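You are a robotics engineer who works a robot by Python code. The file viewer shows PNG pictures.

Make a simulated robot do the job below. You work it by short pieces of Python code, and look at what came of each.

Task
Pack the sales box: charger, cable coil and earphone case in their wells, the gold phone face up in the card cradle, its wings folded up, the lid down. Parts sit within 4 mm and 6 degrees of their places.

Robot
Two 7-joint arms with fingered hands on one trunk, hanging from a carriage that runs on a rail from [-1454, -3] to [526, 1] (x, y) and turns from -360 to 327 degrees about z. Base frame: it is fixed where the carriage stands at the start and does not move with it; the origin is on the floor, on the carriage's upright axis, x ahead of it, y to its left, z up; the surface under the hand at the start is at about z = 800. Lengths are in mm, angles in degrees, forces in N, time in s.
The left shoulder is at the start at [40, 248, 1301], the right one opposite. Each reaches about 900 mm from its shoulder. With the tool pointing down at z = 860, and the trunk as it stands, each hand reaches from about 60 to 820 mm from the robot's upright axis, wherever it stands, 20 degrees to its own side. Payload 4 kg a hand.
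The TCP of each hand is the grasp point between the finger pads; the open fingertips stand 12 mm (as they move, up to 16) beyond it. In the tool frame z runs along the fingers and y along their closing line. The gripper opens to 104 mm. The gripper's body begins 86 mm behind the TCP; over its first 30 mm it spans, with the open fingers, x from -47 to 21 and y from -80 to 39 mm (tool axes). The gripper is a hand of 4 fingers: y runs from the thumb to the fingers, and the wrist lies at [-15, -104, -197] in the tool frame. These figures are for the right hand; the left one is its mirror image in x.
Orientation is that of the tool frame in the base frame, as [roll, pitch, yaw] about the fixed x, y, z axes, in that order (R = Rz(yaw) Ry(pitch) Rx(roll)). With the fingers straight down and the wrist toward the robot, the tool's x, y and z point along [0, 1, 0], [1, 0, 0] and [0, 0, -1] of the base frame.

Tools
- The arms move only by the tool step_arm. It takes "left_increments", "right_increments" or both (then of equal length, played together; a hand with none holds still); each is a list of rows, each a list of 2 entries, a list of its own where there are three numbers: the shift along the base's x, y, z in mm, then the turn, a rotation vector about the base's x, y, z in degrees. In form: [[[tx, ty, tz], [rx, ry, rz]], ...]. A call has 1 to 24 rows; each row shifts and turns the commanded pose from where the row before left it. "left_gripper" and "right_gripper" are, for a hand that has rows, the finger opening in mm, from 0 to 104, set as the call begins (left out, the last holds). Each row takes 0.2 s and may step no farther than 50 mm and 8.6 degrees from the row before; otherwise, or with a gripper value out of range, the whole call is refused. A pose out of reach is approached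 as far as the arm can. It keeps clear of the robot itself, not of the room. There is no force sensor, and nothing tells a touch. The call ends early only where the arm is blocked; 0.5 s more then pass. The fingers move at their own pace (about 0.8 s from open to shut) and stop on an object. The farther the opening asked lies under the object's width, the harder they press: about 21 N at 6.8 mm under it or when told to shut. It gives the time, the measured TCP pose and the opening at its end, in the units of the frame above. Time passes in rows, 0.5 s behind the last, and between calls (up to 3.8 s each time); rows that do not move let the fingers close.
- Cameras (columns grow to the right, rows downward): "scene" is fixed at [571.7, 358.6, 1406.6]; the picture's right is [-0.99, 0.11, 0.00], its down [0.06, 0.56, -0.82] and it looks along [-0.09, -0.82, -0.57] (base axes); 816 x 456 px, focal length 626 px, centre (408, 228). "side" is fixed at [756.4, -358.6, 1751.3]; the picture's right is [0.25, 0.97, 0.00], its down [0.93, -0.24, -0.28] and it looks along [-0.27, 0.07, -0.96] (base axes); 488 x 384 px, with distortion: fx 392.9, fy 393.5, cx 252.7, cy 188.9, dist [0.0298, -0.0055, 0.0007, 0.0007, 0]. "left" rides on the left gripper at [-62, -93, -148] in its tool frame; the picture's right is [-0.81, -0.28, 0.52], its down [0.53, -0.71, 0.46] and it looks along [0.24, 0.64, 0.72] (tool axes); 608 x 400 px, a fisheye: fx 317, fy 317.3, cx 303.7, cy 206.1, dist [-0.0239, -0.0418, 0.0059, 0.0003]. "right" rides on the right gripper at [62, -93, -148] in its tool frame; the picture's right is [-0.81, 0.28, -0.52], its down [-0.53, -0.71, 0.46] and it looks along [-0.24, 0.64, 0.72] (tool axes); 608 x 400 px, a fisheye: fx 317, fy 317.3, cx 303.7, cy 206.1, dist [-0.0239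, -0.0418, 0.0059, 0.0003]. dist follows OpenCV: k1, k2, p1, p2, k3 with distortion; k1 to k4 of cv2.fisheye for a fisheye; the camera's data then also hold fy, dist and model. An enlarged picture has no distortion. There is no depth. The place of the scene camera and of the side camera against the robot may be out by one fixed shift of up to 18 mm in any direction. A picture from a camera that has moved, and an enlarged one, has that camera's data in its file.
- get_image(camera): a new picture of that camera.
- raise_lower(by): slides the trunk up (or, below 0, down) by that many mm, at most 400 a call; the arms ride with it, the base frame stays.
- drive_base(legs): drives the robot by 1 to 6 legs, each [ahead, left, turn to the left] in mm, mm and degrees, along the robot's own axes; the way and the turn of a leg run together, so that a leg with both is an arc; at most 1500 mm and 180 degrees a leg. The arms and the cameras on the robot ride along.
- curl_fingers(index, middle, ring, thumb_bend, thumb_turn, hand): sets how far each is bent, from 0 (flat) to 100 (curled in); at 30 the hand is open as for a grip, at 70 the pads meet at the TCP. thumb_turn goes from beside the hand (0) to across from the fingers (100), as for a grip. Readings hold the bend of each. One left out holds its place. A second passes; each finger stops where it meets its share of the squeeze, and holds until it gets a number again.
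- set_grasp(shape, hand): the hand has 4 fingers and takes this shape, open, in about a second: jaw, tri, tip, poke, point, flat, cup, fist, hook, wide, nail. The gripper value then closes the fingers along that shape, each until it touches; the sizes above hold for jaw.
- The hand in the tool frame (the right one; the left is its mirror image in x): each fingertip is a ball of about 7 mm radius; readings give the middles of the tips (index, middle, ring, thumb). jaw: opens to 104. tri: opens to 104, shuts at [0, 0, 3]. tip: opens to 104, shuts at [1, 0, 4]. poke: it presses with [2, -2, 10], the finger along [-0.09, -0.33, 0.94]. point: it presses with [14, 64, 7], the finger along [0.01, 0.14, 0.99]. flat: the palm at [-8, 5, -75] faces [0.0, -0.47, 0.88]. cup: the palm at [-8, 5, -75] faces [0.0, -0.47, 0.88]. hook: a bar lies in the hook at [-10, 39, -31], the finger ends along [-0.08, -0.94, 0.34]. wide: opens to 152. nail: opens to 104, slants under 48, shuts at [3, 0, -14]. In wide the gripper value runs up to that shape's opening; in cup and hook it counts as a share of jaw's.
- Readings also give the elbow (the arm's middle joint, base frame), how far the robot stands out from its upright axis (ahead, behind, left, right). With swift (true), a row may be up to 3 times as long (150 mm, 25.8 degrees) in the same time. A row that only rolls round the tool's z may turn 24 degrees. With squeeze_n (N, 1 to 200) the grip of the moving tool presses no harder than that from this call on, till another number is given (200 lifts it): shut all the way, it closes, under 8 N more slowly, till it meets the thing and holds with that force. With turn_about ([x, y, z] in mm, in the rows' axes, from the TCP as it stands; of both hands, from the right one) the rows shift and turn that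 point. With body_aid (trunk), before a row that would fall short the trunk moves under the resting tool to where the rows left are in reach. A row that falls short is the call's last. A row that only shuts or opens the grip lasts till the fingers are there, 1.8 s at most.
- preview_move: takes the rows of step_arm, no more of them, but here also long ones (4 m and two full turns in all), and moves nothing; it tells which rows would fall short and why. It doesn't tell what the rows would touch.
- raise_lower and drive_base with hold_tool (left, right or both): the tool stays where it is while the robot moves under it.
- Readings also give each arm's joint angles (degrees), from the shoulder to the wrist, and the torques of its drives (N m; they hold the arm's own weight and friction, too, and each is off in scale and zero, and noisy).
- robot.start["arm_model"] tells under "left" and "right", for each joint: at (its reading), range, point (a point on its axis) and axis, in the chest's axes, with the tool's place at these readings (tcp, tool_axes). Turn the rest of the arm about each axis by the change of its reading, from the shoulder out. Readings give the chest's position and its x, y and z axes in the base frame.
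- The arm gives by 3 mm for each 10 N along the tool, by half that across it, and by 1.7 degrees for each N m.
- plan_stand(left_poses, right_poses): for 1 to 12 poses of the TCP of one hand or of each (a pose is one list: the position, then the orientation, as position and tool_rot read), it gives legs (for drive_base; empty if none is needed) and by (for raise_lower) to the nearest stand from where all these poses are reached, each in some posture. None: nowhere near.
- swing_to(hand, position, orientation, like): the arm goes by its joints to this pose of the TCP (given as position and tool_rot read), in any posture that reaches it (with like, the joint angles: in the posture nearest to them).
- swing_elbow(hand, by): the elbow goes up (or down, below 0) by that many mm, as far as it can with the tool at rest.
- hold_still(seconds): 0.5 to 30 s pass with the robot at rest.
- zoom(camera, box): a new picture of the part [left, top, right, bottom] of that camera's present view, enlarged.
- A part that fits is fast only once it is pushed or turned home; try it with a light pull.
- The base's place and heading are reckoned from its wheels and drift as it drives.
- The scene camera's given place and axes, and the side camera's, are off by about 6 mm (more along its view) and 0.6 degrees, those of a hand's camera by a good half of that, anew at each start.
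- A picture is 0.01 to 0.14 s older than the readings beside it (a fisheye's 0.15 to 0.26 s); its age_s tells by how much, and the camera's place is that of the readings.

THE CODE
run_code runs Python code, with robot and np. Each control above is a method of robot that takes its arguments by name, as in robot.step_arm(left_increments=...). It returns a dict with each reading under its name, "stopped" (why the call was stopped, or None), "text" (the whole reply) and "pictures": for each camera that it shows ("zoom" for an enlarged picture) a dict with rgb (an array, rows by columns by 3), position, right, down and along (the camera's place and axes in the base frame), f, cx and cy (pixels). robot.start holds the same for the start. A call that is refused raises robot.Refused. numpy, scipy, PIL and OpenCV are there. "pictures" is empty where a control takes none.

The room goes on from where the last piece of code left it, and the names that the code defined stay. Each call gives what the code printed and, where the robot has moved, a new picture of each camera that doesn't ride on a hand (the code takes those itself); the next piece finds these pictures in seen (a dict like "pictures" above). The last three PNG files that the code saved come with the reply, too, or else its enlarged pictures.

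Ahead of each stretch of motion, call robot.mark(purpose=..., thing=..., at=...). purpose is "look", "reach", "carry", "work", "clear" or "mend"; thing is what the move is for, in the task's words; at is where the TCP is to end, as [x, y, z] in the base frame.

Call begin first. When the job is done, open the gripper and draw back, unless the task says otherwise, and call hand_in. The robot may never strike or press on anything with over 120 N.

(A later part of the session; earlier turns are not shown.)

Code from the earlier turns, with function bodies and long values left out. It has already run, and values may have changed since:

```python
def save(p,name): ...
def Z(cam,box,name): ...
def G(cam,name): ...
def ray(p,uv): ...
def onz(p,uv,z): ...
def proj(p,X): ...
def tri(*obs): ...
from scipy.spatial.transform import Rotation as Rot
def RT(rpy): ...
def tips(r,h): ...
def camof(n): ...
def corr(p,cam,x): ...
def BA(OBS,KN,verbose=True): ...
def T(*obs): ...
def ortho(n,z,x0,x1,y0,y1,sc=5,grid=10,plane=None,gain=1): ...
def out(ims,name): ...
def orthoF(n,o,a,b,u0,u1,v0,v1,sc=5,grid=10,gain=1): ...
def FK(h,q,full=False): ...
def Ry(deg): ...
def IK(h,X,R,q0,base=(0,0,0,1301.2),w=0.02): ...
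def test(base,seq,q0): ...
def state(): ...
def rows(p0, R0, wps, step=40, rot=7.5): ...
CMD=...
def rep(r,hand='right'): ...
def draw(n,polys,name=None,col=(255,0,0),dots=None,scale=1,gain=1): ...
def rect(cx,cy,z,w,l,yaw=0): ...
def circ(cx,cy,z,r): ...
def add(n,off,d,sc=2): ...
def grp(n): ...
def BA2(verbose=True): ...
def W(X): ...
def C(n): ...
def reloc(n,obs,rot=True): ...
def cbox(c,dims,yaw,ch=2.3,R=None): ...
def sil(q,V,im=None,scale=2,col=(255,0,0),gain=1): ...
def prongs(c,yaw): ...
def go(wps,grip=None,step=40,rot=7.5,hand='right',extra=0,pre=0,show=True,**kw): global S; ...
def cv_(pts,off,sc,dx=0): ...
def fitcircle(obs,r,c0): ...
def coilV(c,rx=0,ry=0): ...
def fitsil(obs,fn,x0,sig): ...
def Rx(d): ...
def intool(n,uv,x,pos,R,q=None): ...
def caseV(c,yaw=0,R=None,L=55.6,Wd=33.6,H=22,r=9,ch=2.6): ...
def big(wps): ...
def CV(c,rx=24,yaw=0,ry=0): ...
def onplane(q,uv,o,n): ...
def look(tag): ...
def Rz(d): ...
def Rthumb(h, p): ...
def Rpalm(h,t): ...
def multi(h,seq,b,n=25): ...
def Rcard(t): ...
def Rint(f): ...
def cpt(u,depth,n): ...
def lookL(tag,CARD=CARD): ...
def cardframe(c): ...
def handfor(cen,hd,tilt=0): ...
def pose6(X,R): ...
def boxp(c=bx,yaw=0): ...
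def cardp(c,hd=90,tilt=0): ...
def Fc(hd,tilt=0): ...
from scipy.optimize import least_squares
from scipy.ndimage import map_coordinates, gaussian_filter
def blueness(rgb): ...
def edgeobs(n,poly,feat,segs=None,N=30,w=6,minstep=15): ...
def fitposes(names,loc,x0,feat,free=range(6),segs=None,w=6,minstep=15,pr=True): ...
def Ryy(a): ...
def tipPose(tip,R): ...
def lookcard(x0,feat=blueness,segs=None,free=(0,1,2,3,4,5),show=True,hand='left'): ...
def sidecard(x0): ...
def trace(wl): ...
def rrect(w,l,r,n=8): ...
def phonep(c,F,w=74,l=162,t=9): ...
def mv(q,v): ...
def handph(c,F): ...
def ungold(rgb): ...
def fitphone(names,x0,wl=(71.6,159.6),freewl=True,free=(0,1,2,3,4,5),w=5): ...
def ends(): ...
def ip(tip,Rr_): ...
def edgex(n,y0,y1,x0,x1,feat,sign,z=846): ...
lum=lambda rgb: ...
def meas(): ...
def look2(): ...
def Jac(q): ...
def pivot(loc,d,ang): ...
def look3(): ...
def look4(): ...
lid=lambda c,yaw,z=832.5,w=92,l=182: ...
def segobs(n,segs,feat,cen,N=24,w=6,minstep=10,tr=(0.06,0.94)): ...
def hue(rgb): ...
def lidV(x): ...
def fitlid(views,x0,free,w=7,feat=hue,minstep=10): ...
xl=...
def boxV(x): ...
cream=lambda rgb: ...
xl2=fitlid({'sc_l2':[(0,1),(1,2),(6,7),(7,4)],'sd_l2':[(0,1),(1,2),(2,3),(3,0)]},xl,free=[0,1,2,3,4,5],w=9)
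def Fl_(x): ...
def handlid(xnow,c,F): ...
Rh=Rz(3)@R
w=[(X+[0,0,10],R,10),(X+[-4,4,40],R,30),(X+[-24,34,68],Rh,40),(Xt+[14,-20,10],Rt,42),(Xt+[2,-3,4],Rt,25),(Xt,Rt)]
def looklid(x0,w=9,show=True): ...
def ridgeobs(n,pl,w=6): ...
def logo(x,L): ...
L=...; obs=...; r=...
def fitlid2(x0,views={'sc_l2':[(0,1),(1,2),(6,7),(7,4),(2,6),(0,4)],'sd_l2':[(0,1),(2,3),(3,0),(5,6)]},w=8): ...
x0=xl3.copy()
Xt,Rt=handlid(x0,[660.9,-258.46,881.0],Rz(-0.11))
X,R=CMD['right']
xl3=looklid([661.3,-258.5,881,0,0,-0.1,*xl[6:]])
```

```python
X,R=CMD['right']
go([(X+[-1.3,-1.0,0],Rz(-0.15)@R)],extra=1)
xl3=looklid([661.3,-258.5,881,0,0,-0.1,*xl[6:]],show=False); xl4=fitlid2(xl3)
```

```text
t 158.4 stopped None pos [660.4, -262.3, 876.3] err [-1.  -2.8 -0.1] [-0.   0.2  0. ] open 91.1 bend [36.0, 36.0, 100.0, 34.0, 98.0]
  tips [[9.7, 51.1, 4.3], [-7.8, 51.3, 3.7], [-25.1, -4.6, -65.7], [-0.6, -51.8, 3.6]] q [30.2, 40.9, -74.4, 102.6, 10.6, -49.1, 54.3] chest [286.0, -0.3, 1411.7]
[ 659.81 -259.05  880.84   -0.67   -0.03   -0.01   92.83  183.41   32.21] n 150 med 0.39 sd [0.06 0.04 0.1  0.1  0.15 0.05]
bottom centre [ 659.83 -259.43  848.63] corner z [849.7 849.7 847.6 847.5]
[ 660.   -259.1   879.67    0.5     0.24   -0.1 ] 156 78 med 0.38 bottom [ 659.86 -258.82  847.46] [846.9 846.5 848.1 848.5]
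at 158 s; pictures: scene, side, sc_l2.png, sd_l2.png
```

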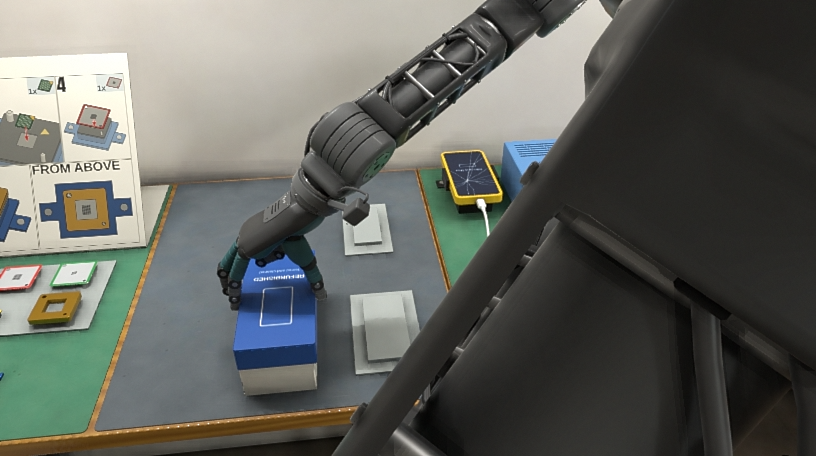

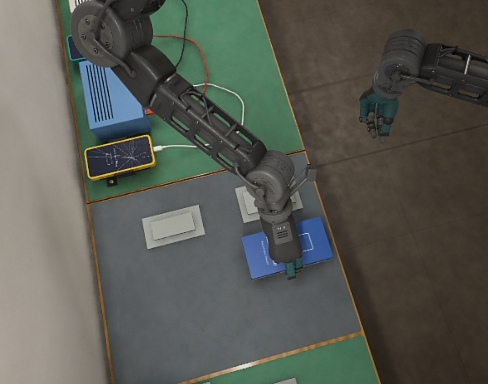

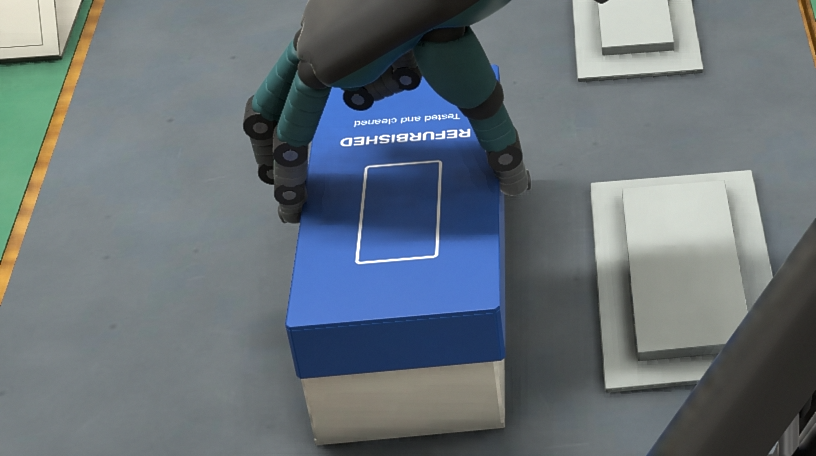

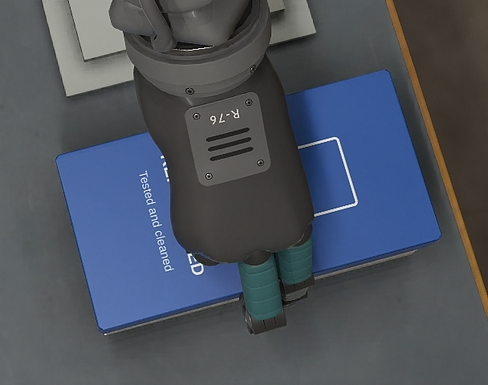

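```python
X,R=CMD['right']
go([(X+[0.8,0.3,0],R)],extra=1)
xl3=looklid([661.3,-258.5,880.3,0.3,0,-0.1,*xl[6:]],show=False); xl4=fitlid2(xl3)
```

```text
t 159.0 stopped None pos [661.3, -260.5, 877.5] err [-0.9 -1.3  1.1] [-0.   0.1  0. ] open 91.1 bend [36.0, 36.0, 100.0, 34.0, 98.0]
  tips [[9.7, 51.1, 4.3], [-7.8, 51.3, 3.7], [-25.1, -4.6, -65.7], [-0.6, -51.8, 3.6]] q [30.3, 40.7, -74.3, 102.5, 10.7, -49.3, 54.2] chest [286.2, -0.1, 1411.7]
[ 660.53 -258.51  881.77   -0.44   -0.4     0.02   92.83  183.41   32.21] n 149 med 0.42 sd [0.07 0.04 0.18 0.17 0.23 0.06]
bottom centre [ 660.76 -258.76  849.56] corner z [849.9 850.6 849.2 848.5]
[ 660.76 -258.53  880.76    0.5     0.19   -0.18] 154 78 med 0.43 bottom [ 660.66 -258.25  848.56] [847.9 847.6 849.2 849.5]
at 159 s; pictures: scene, side, sc_l2.png, sd_l2.png
```

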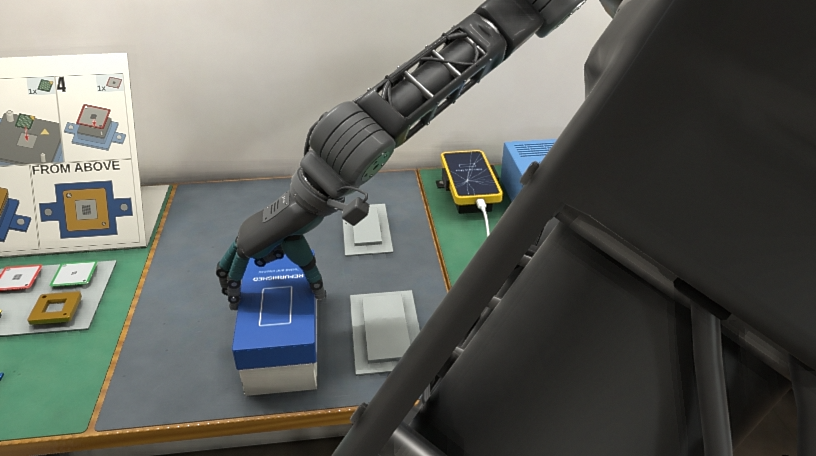

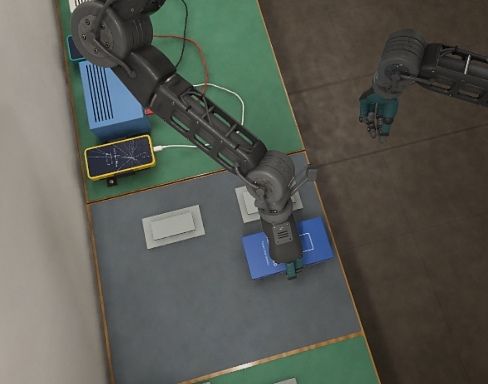

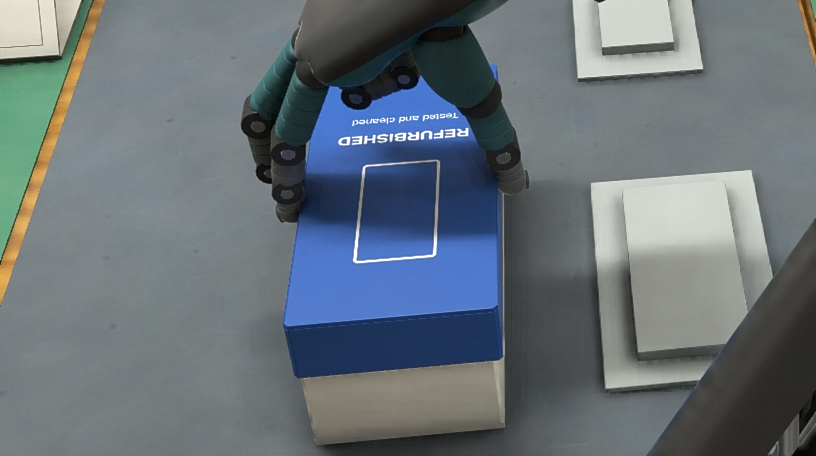

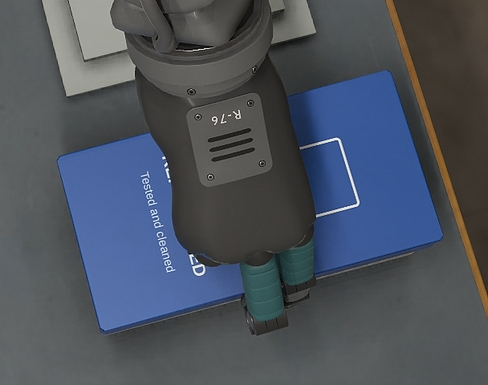

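```python
X,R=CMD['right']
go([(X+[-0.1,0,-7],R,1.8)])
xl3=looklid([661.3,-258.5,874,0.3,0,-0.1,*xl[6:]],w=11); xl4=fitlid2(xl3)
```

```text
t 160.1 stopped None pos [661.0, -260.3, 868.0] err [-1.1 -1.1 -1.4] [-0.   0.1  0. ] open 91.0 bend [36.0, 36.0, 100.0, 34.0, 98.0]
  tips [[9.7, 51.1, 4.3], [-9.2, 50.5, 4.6], [-25.1, -4.6, -65.7], [-0.6, -51.8, 3.6]] q [30.4, 40.3, -75.4, 101.2, 9.8, -48.3, 55.2] chest [284.6, 1.9, 1409.3]
[ 660.15 -257.99  872.47    0.08   -0.48   -0.14   92.83  183.41   32.21] n 138 med 0.34 sd [0.06 0.05 0.14 0.13 0.17 0.05]
bottom centre [ 660.42 -257.95  840.26] corner z [839.7 840.5 840.8 840. ]
[ 660.29 -258.04  871.69    0.84   -0.31   -0.14] 142 78 med 0.27 bottom [ 660.47 -257.57  839.48] [837.9 838.4 841.1 840.6]
at 160 s; pictures: scene, side, sc_l2.png, sd_l2.png, o1.png
```

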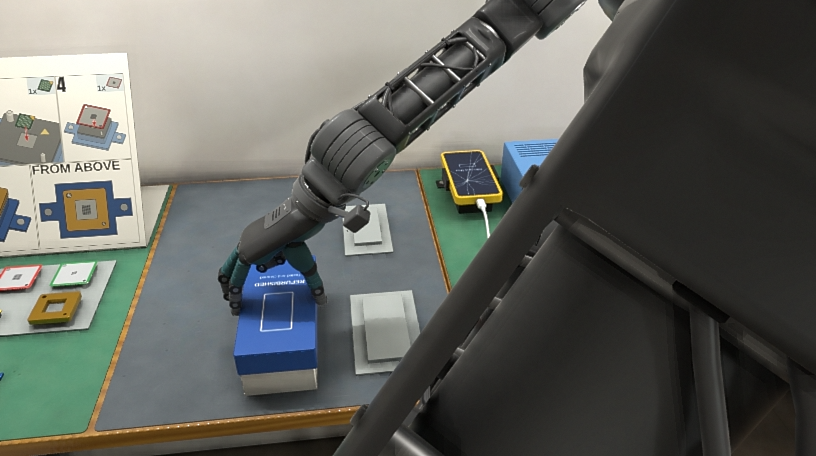

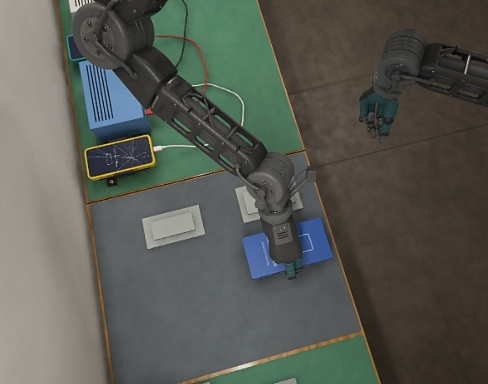

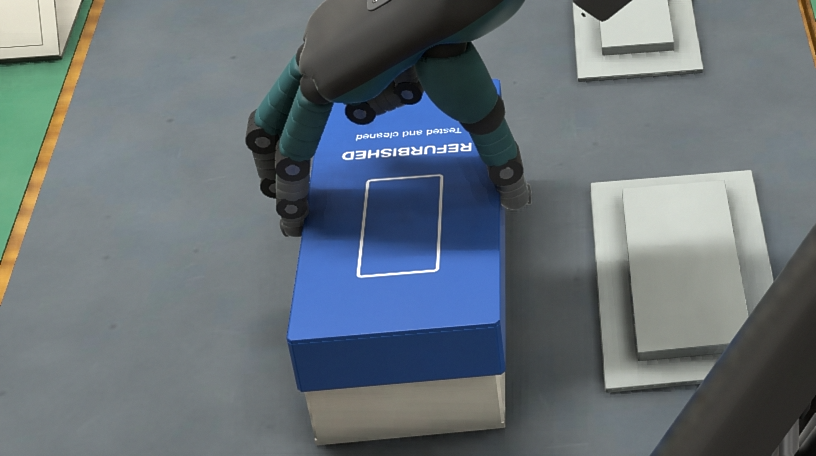

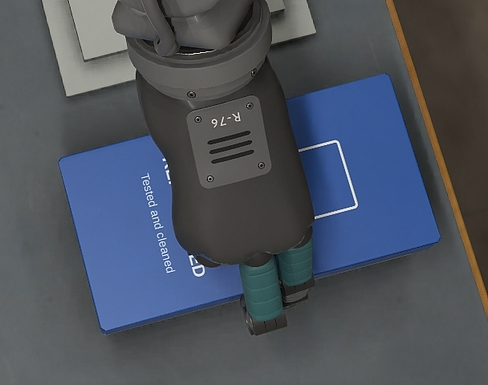

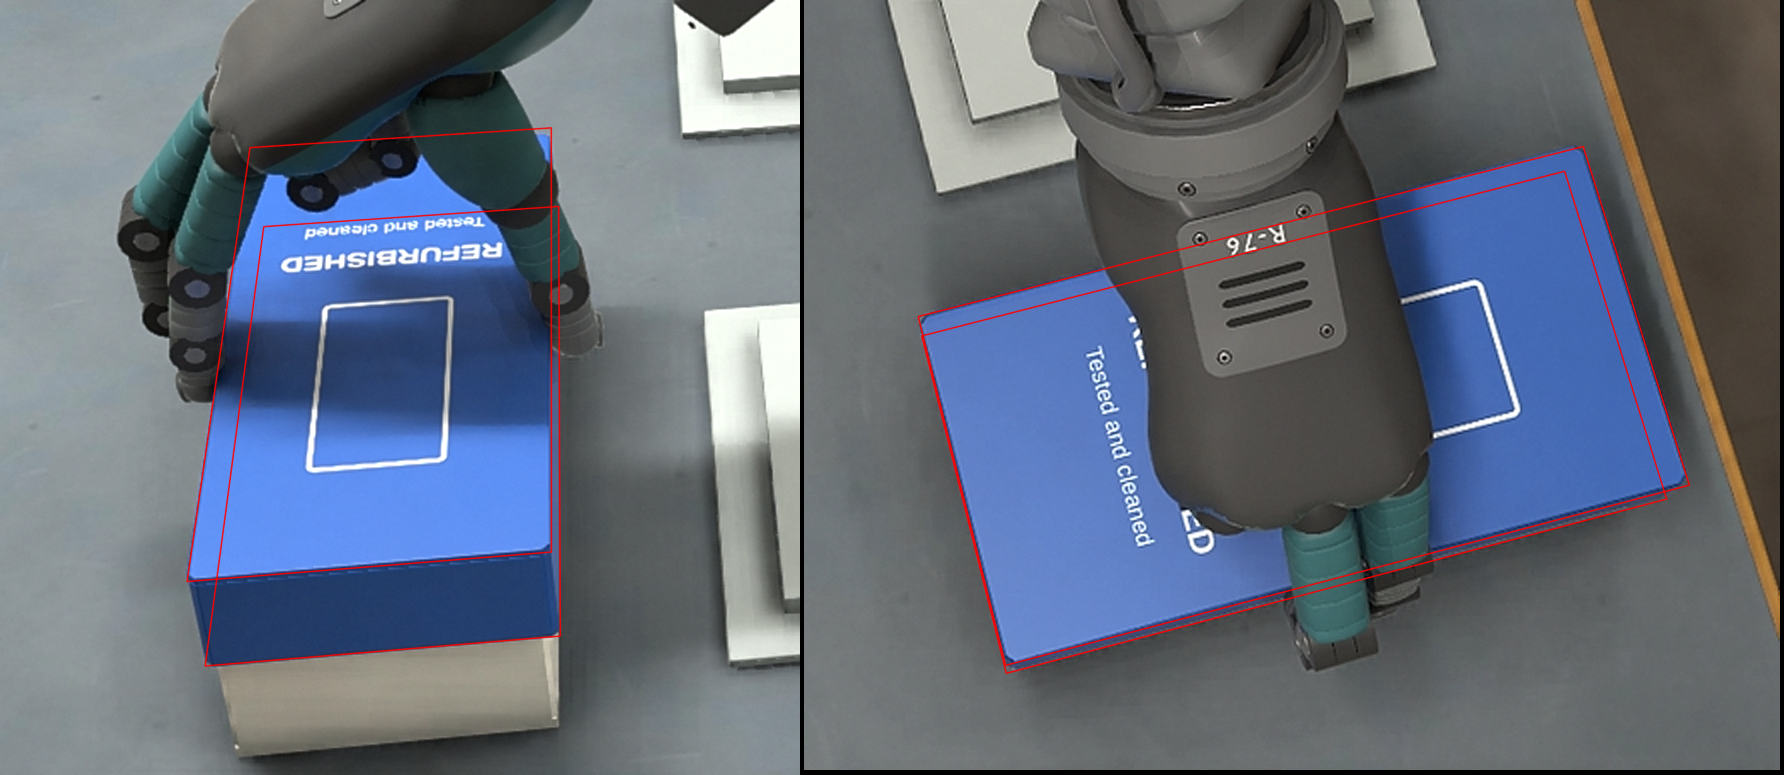

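```python
X,R=CMD['right']
robot.mark(purpose='work',thing='lid',at=(X+[0.6,-0.4,-24]).round(0).tolist())
go([(X+[0.6,-0.4,-5],R),(X+[0.6,-0.4,-20],R,5),(X+[0.6,-0.4,-24],R,2)])
xl3=looklid([661.3,-258.5,849.5,0.1,0,-0.1,*xl[6:]],w=11); xl4=fitlid2(xl3)
```

```text
t 161.6 stopped None pos [662.1, -261.2, 845.5] err [-0.6 -1.6  0.1] [-0.   0.2  0. ] open 90.8 bend [36.0, 36.0, 100.0, 34.0, 98.0]
  tips [[7.9, 51.4, 3.8], [-9.2, 50.5, 4.6], [-25.1, -4.6, -65.7], [-0.2, -53.9, 2.8]] q [29.2, 38.5, -75.4, 97.1, 8.1, -45.6, 55.5] chest [284.6, 1.9, 1409.3]
[ 660.51 -258.91  849.41   -0.22   -0.13   -0.18   92.83  183.41   32.21] n 134 med 0.31 sd [0.06 0.04 0.19 0.18 0.19 0.05]
bottom centre [ 660.58 -259.03  817.2 ] corner z [817.5 817.7 816.9 816.7]
[ 660.64 -258.9   849.3    -0.06    0.     -0.15] 132 78 med 0.22 bottom [ 660.64 -258.93  817.09] [817.2 817.2 817.  817. ]
at 162 s; pictures: scene, side, sc_l2.png, sd_l2.png, o1.png
```

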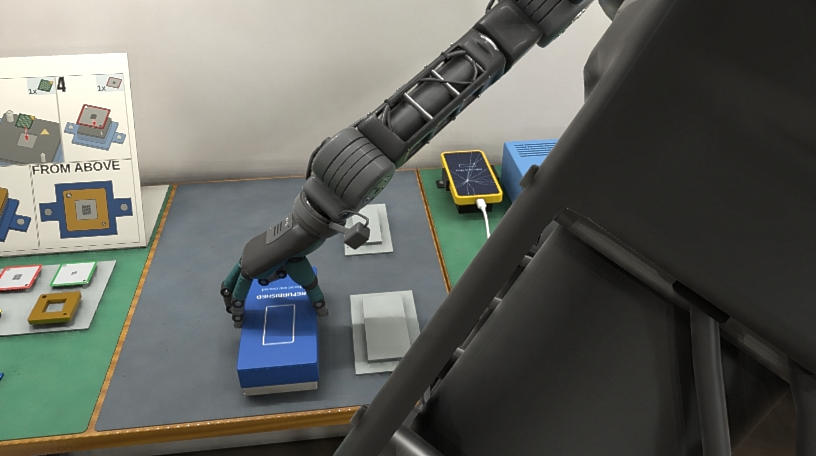

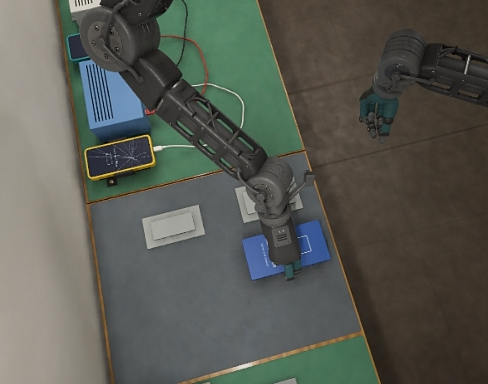

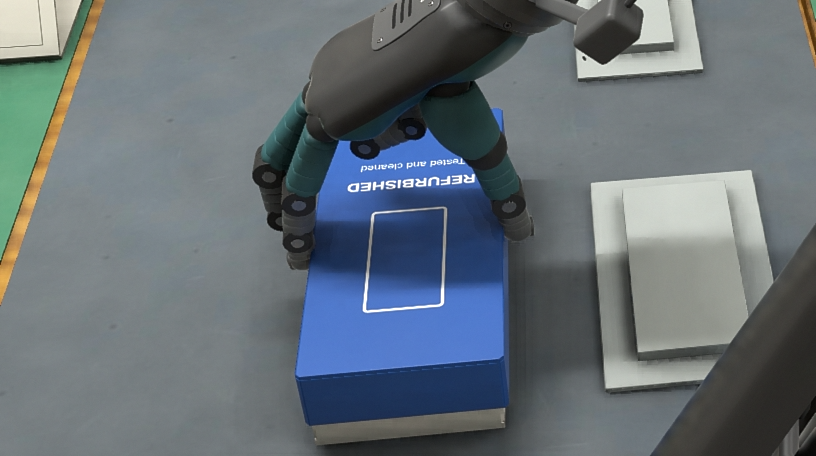

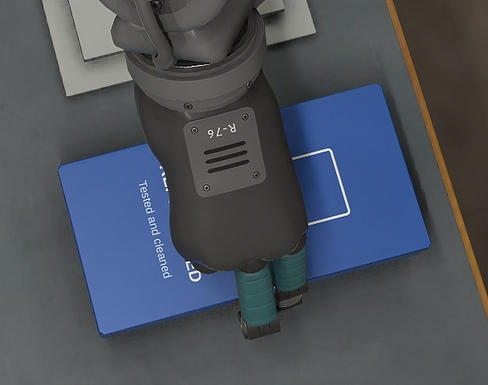

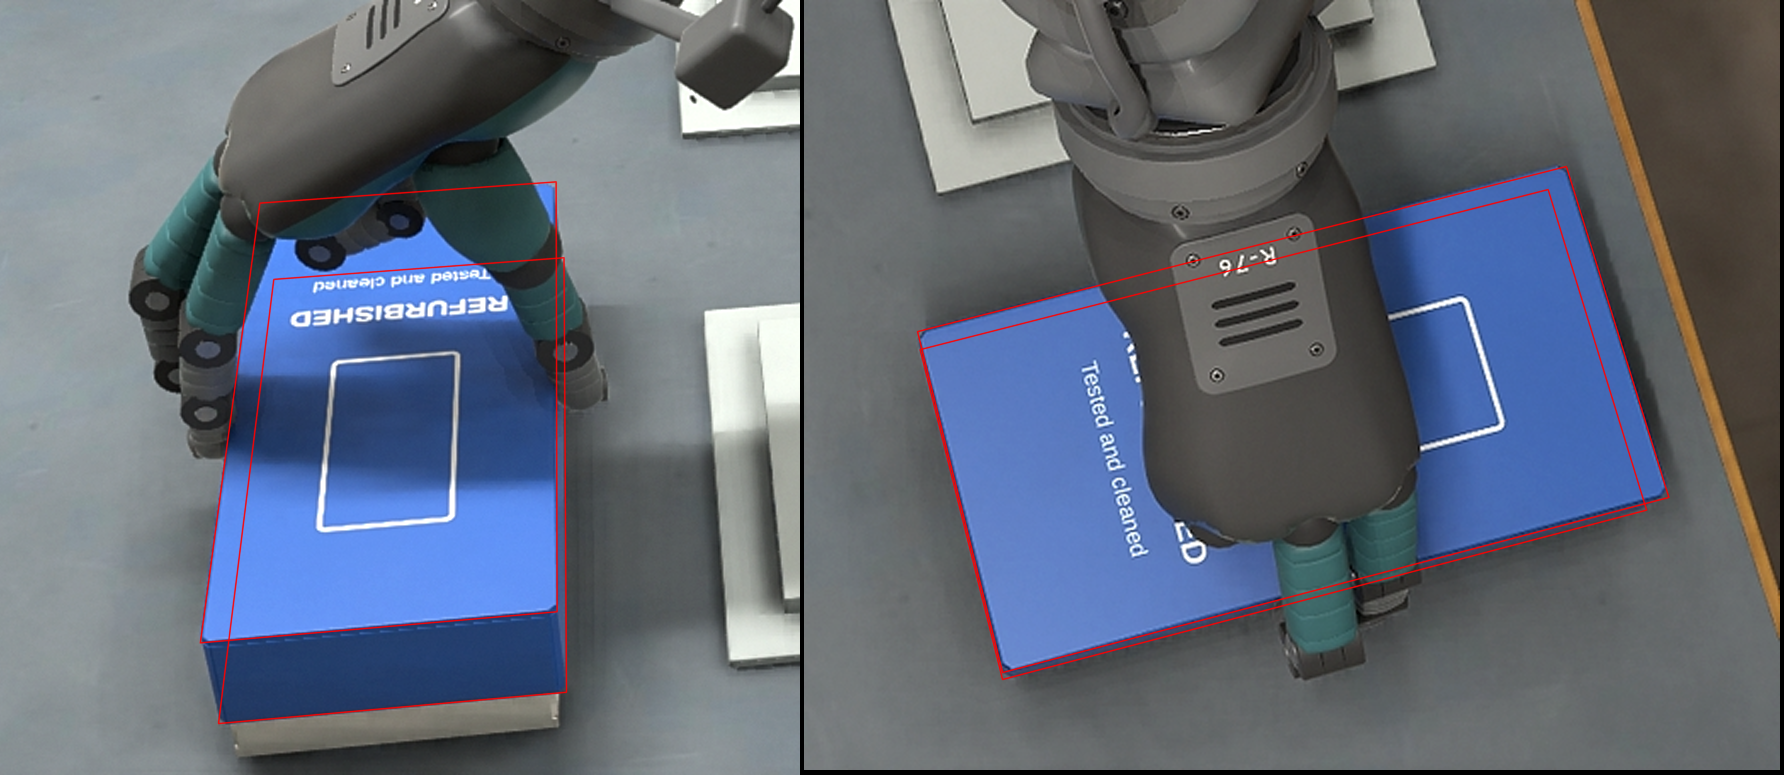

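```python
X,R=CMD['right']
go([(X+[-0.5,0,-5],R,2.5)],extra=1)
xl3=looklid([660.7,-258.8,849,0.,0,-0.1,*xl[6:]],w=8,show=False); xl4=fitlid2(xl3)
```

```text
t 162.4 stopped None pos [661.8, -260.6, 845.0] err [-0.4 -1.   4.6] [0.2 0.1 0.1] open 90.1 bend [37.0, 37.0, 100.0, 34.0, 98.0]
  tips [[8.3, 49.7, 4.3], [-8.4, 49.5, 4.3], [-25.1, -4.6, -65.7], [-0.2, -53.9, 2.8]] q [29.0, 38.4, -75.3, 96.8, 7.9, -45.1, 55.6] chest [284.7, 1.8, 1409.4]
[ 660.74 -259.06  849.39   -0.36    0.23   -0.28   92.83  183.41   32.21] n 146 med 0.26 sd [0.06 0.05 0.21 0.21 0.15 0.05]
bottom centre [ 660.61 -259.26  817.18] corner z [818.  817.6 816.4 816.8]
[ 660.76 -259.05  849.15   -0.05    0.3    -0.29] 147 78 med 0.23 bottom [ 660.59 -259.08  816.94] [817.3 816.8 816.6 817.1]
at 162 s; pictures: scene, side, sc_l2.png, sd_l2.png
```

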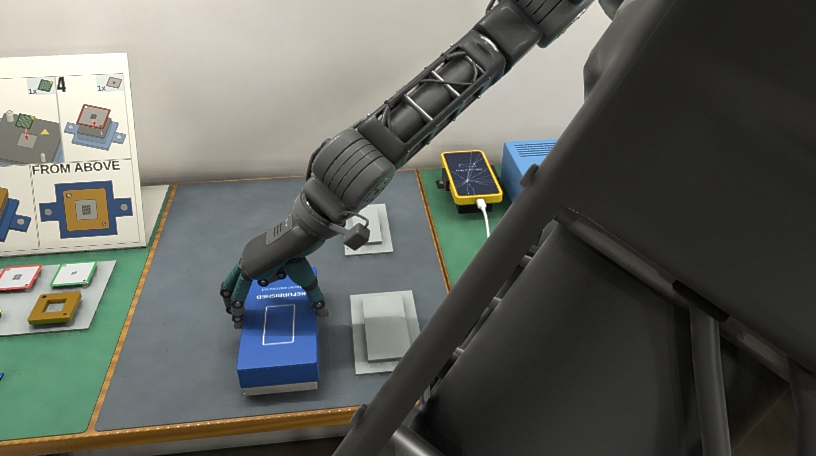

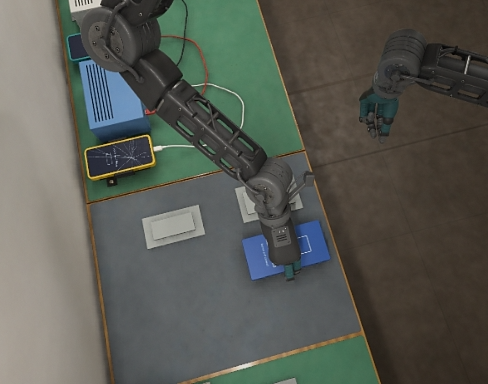

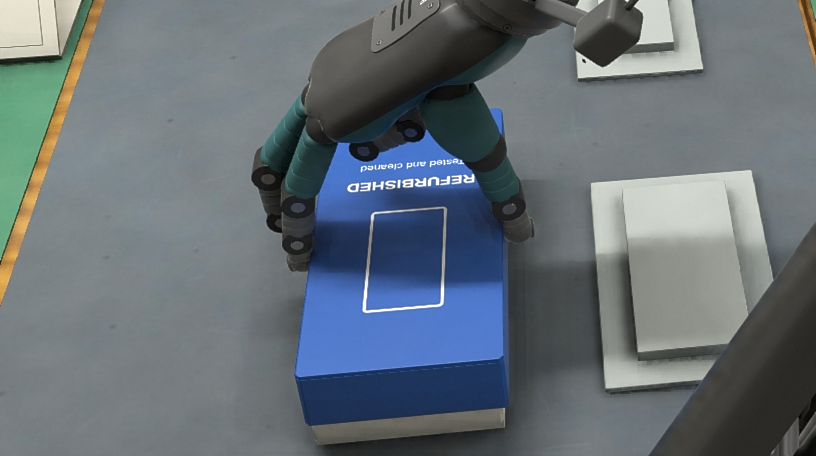

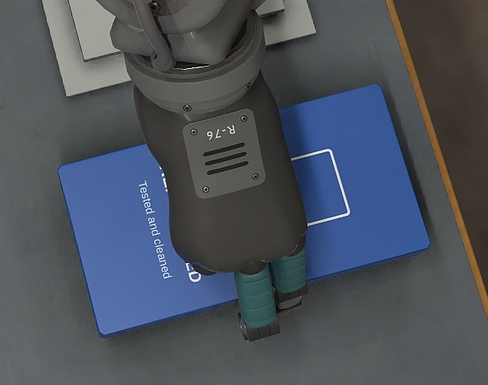

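```python
X,R=CMD['right']
Xe=np.array([590,-330,975.])
robot.mark(purpose='clear',thing='lid',at=Xe.tolist())
go([(X+[0.5,0,3],R),(X+[0.5,0,4],R),(X+[0.7,0,4.5],R),(X+[1,0,12],R,8),(X+[1,0,40],R,28),(Xe,R,42)],grip=104,squeeze_n=200)
xl3=looklid([660.7,-258.8,849,0.,0,-0.1,*xl[6:]],w=8); xl4=fitlid2(xl3)
Z('scene',[222,335,342,402],'sc_c1')
```

```text
t 164.7 stopped None pos [588.9, -331.5, 973.7] err [-1.1 -1.5 -1.3] [-0.1 -0.1  0. ] open 96.4 bend [31.0, 30.0, 95.0, 34.0, 97.0]
  tips [[7.9, 57.6, 1.9], [-9.3, 59.2, 4.0], [-25.2, -7.3, -54.7], [-0.2, -59.2, 1.6]] q [31.0, 64.8, -70.4, 125.6, 19.8, -49.6, 53.4] chest [284.7, 2.1, 1409.3]
[ 660.73 -259.02  849.09   -0.01   -0.19    0.03   92.83  183.41   32.21] n 153 med 0.27 sd [0.05 0.04 0.07 0.04 0.13 0.04]
bottom centre [ 660.84 -259.03  816.88] corner z [816.7 817.1 817.  816.7]
[ 660.69 -258.99  849.19    0.01   -0.24    0.04] 153 112 med 0.28 bottom [ 660.83 -258.98  816.99] [816.8 817.2 817.2 816.8]
at 167 s; pictures: scene, side, sd_l2.png, o1.png, sc_c1.png
```

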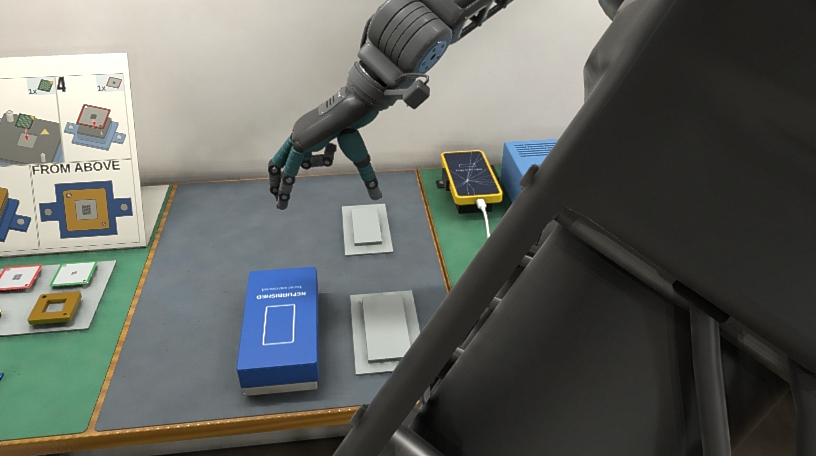

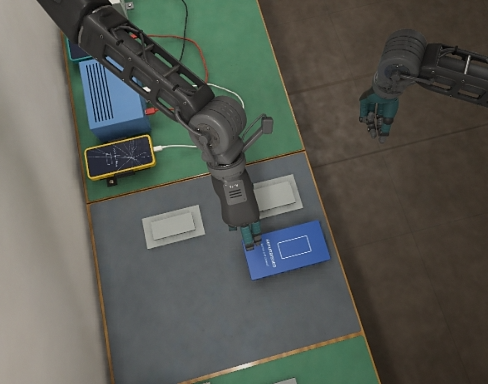

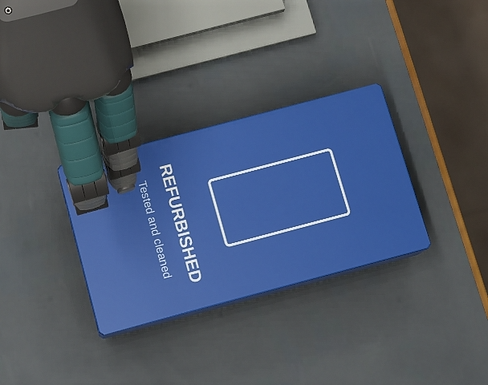

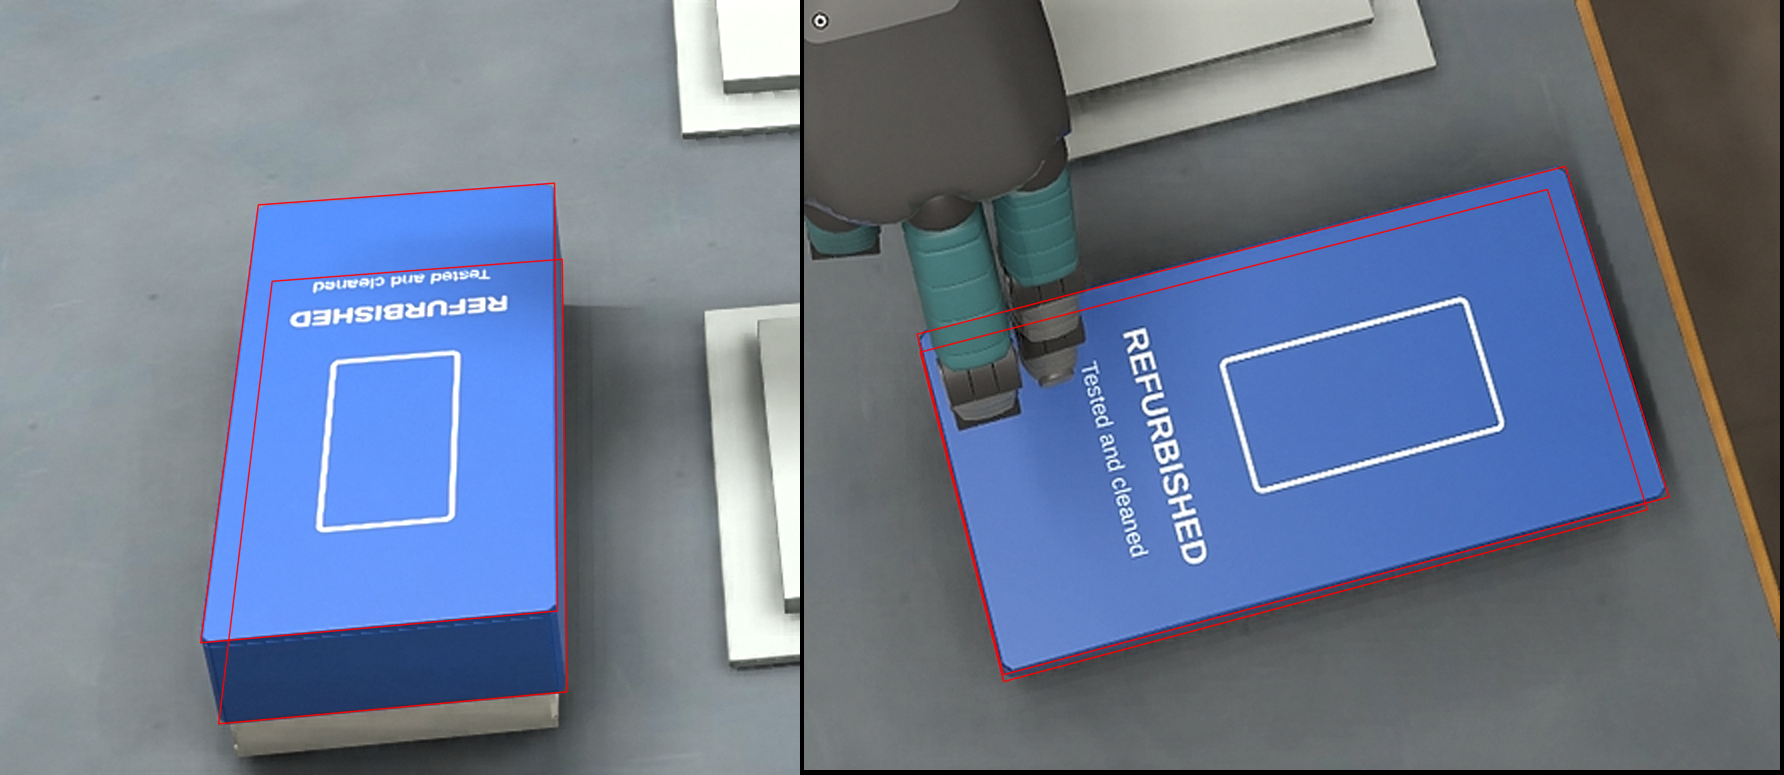

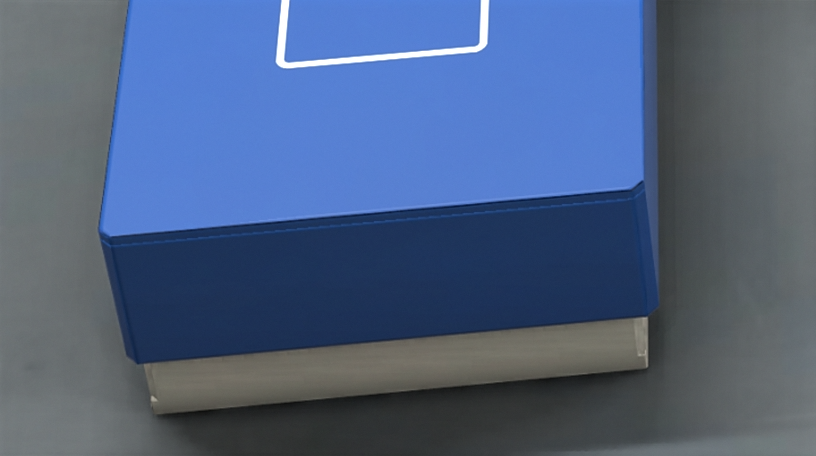

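Request:
hand_in()

```text
Handed in.
```

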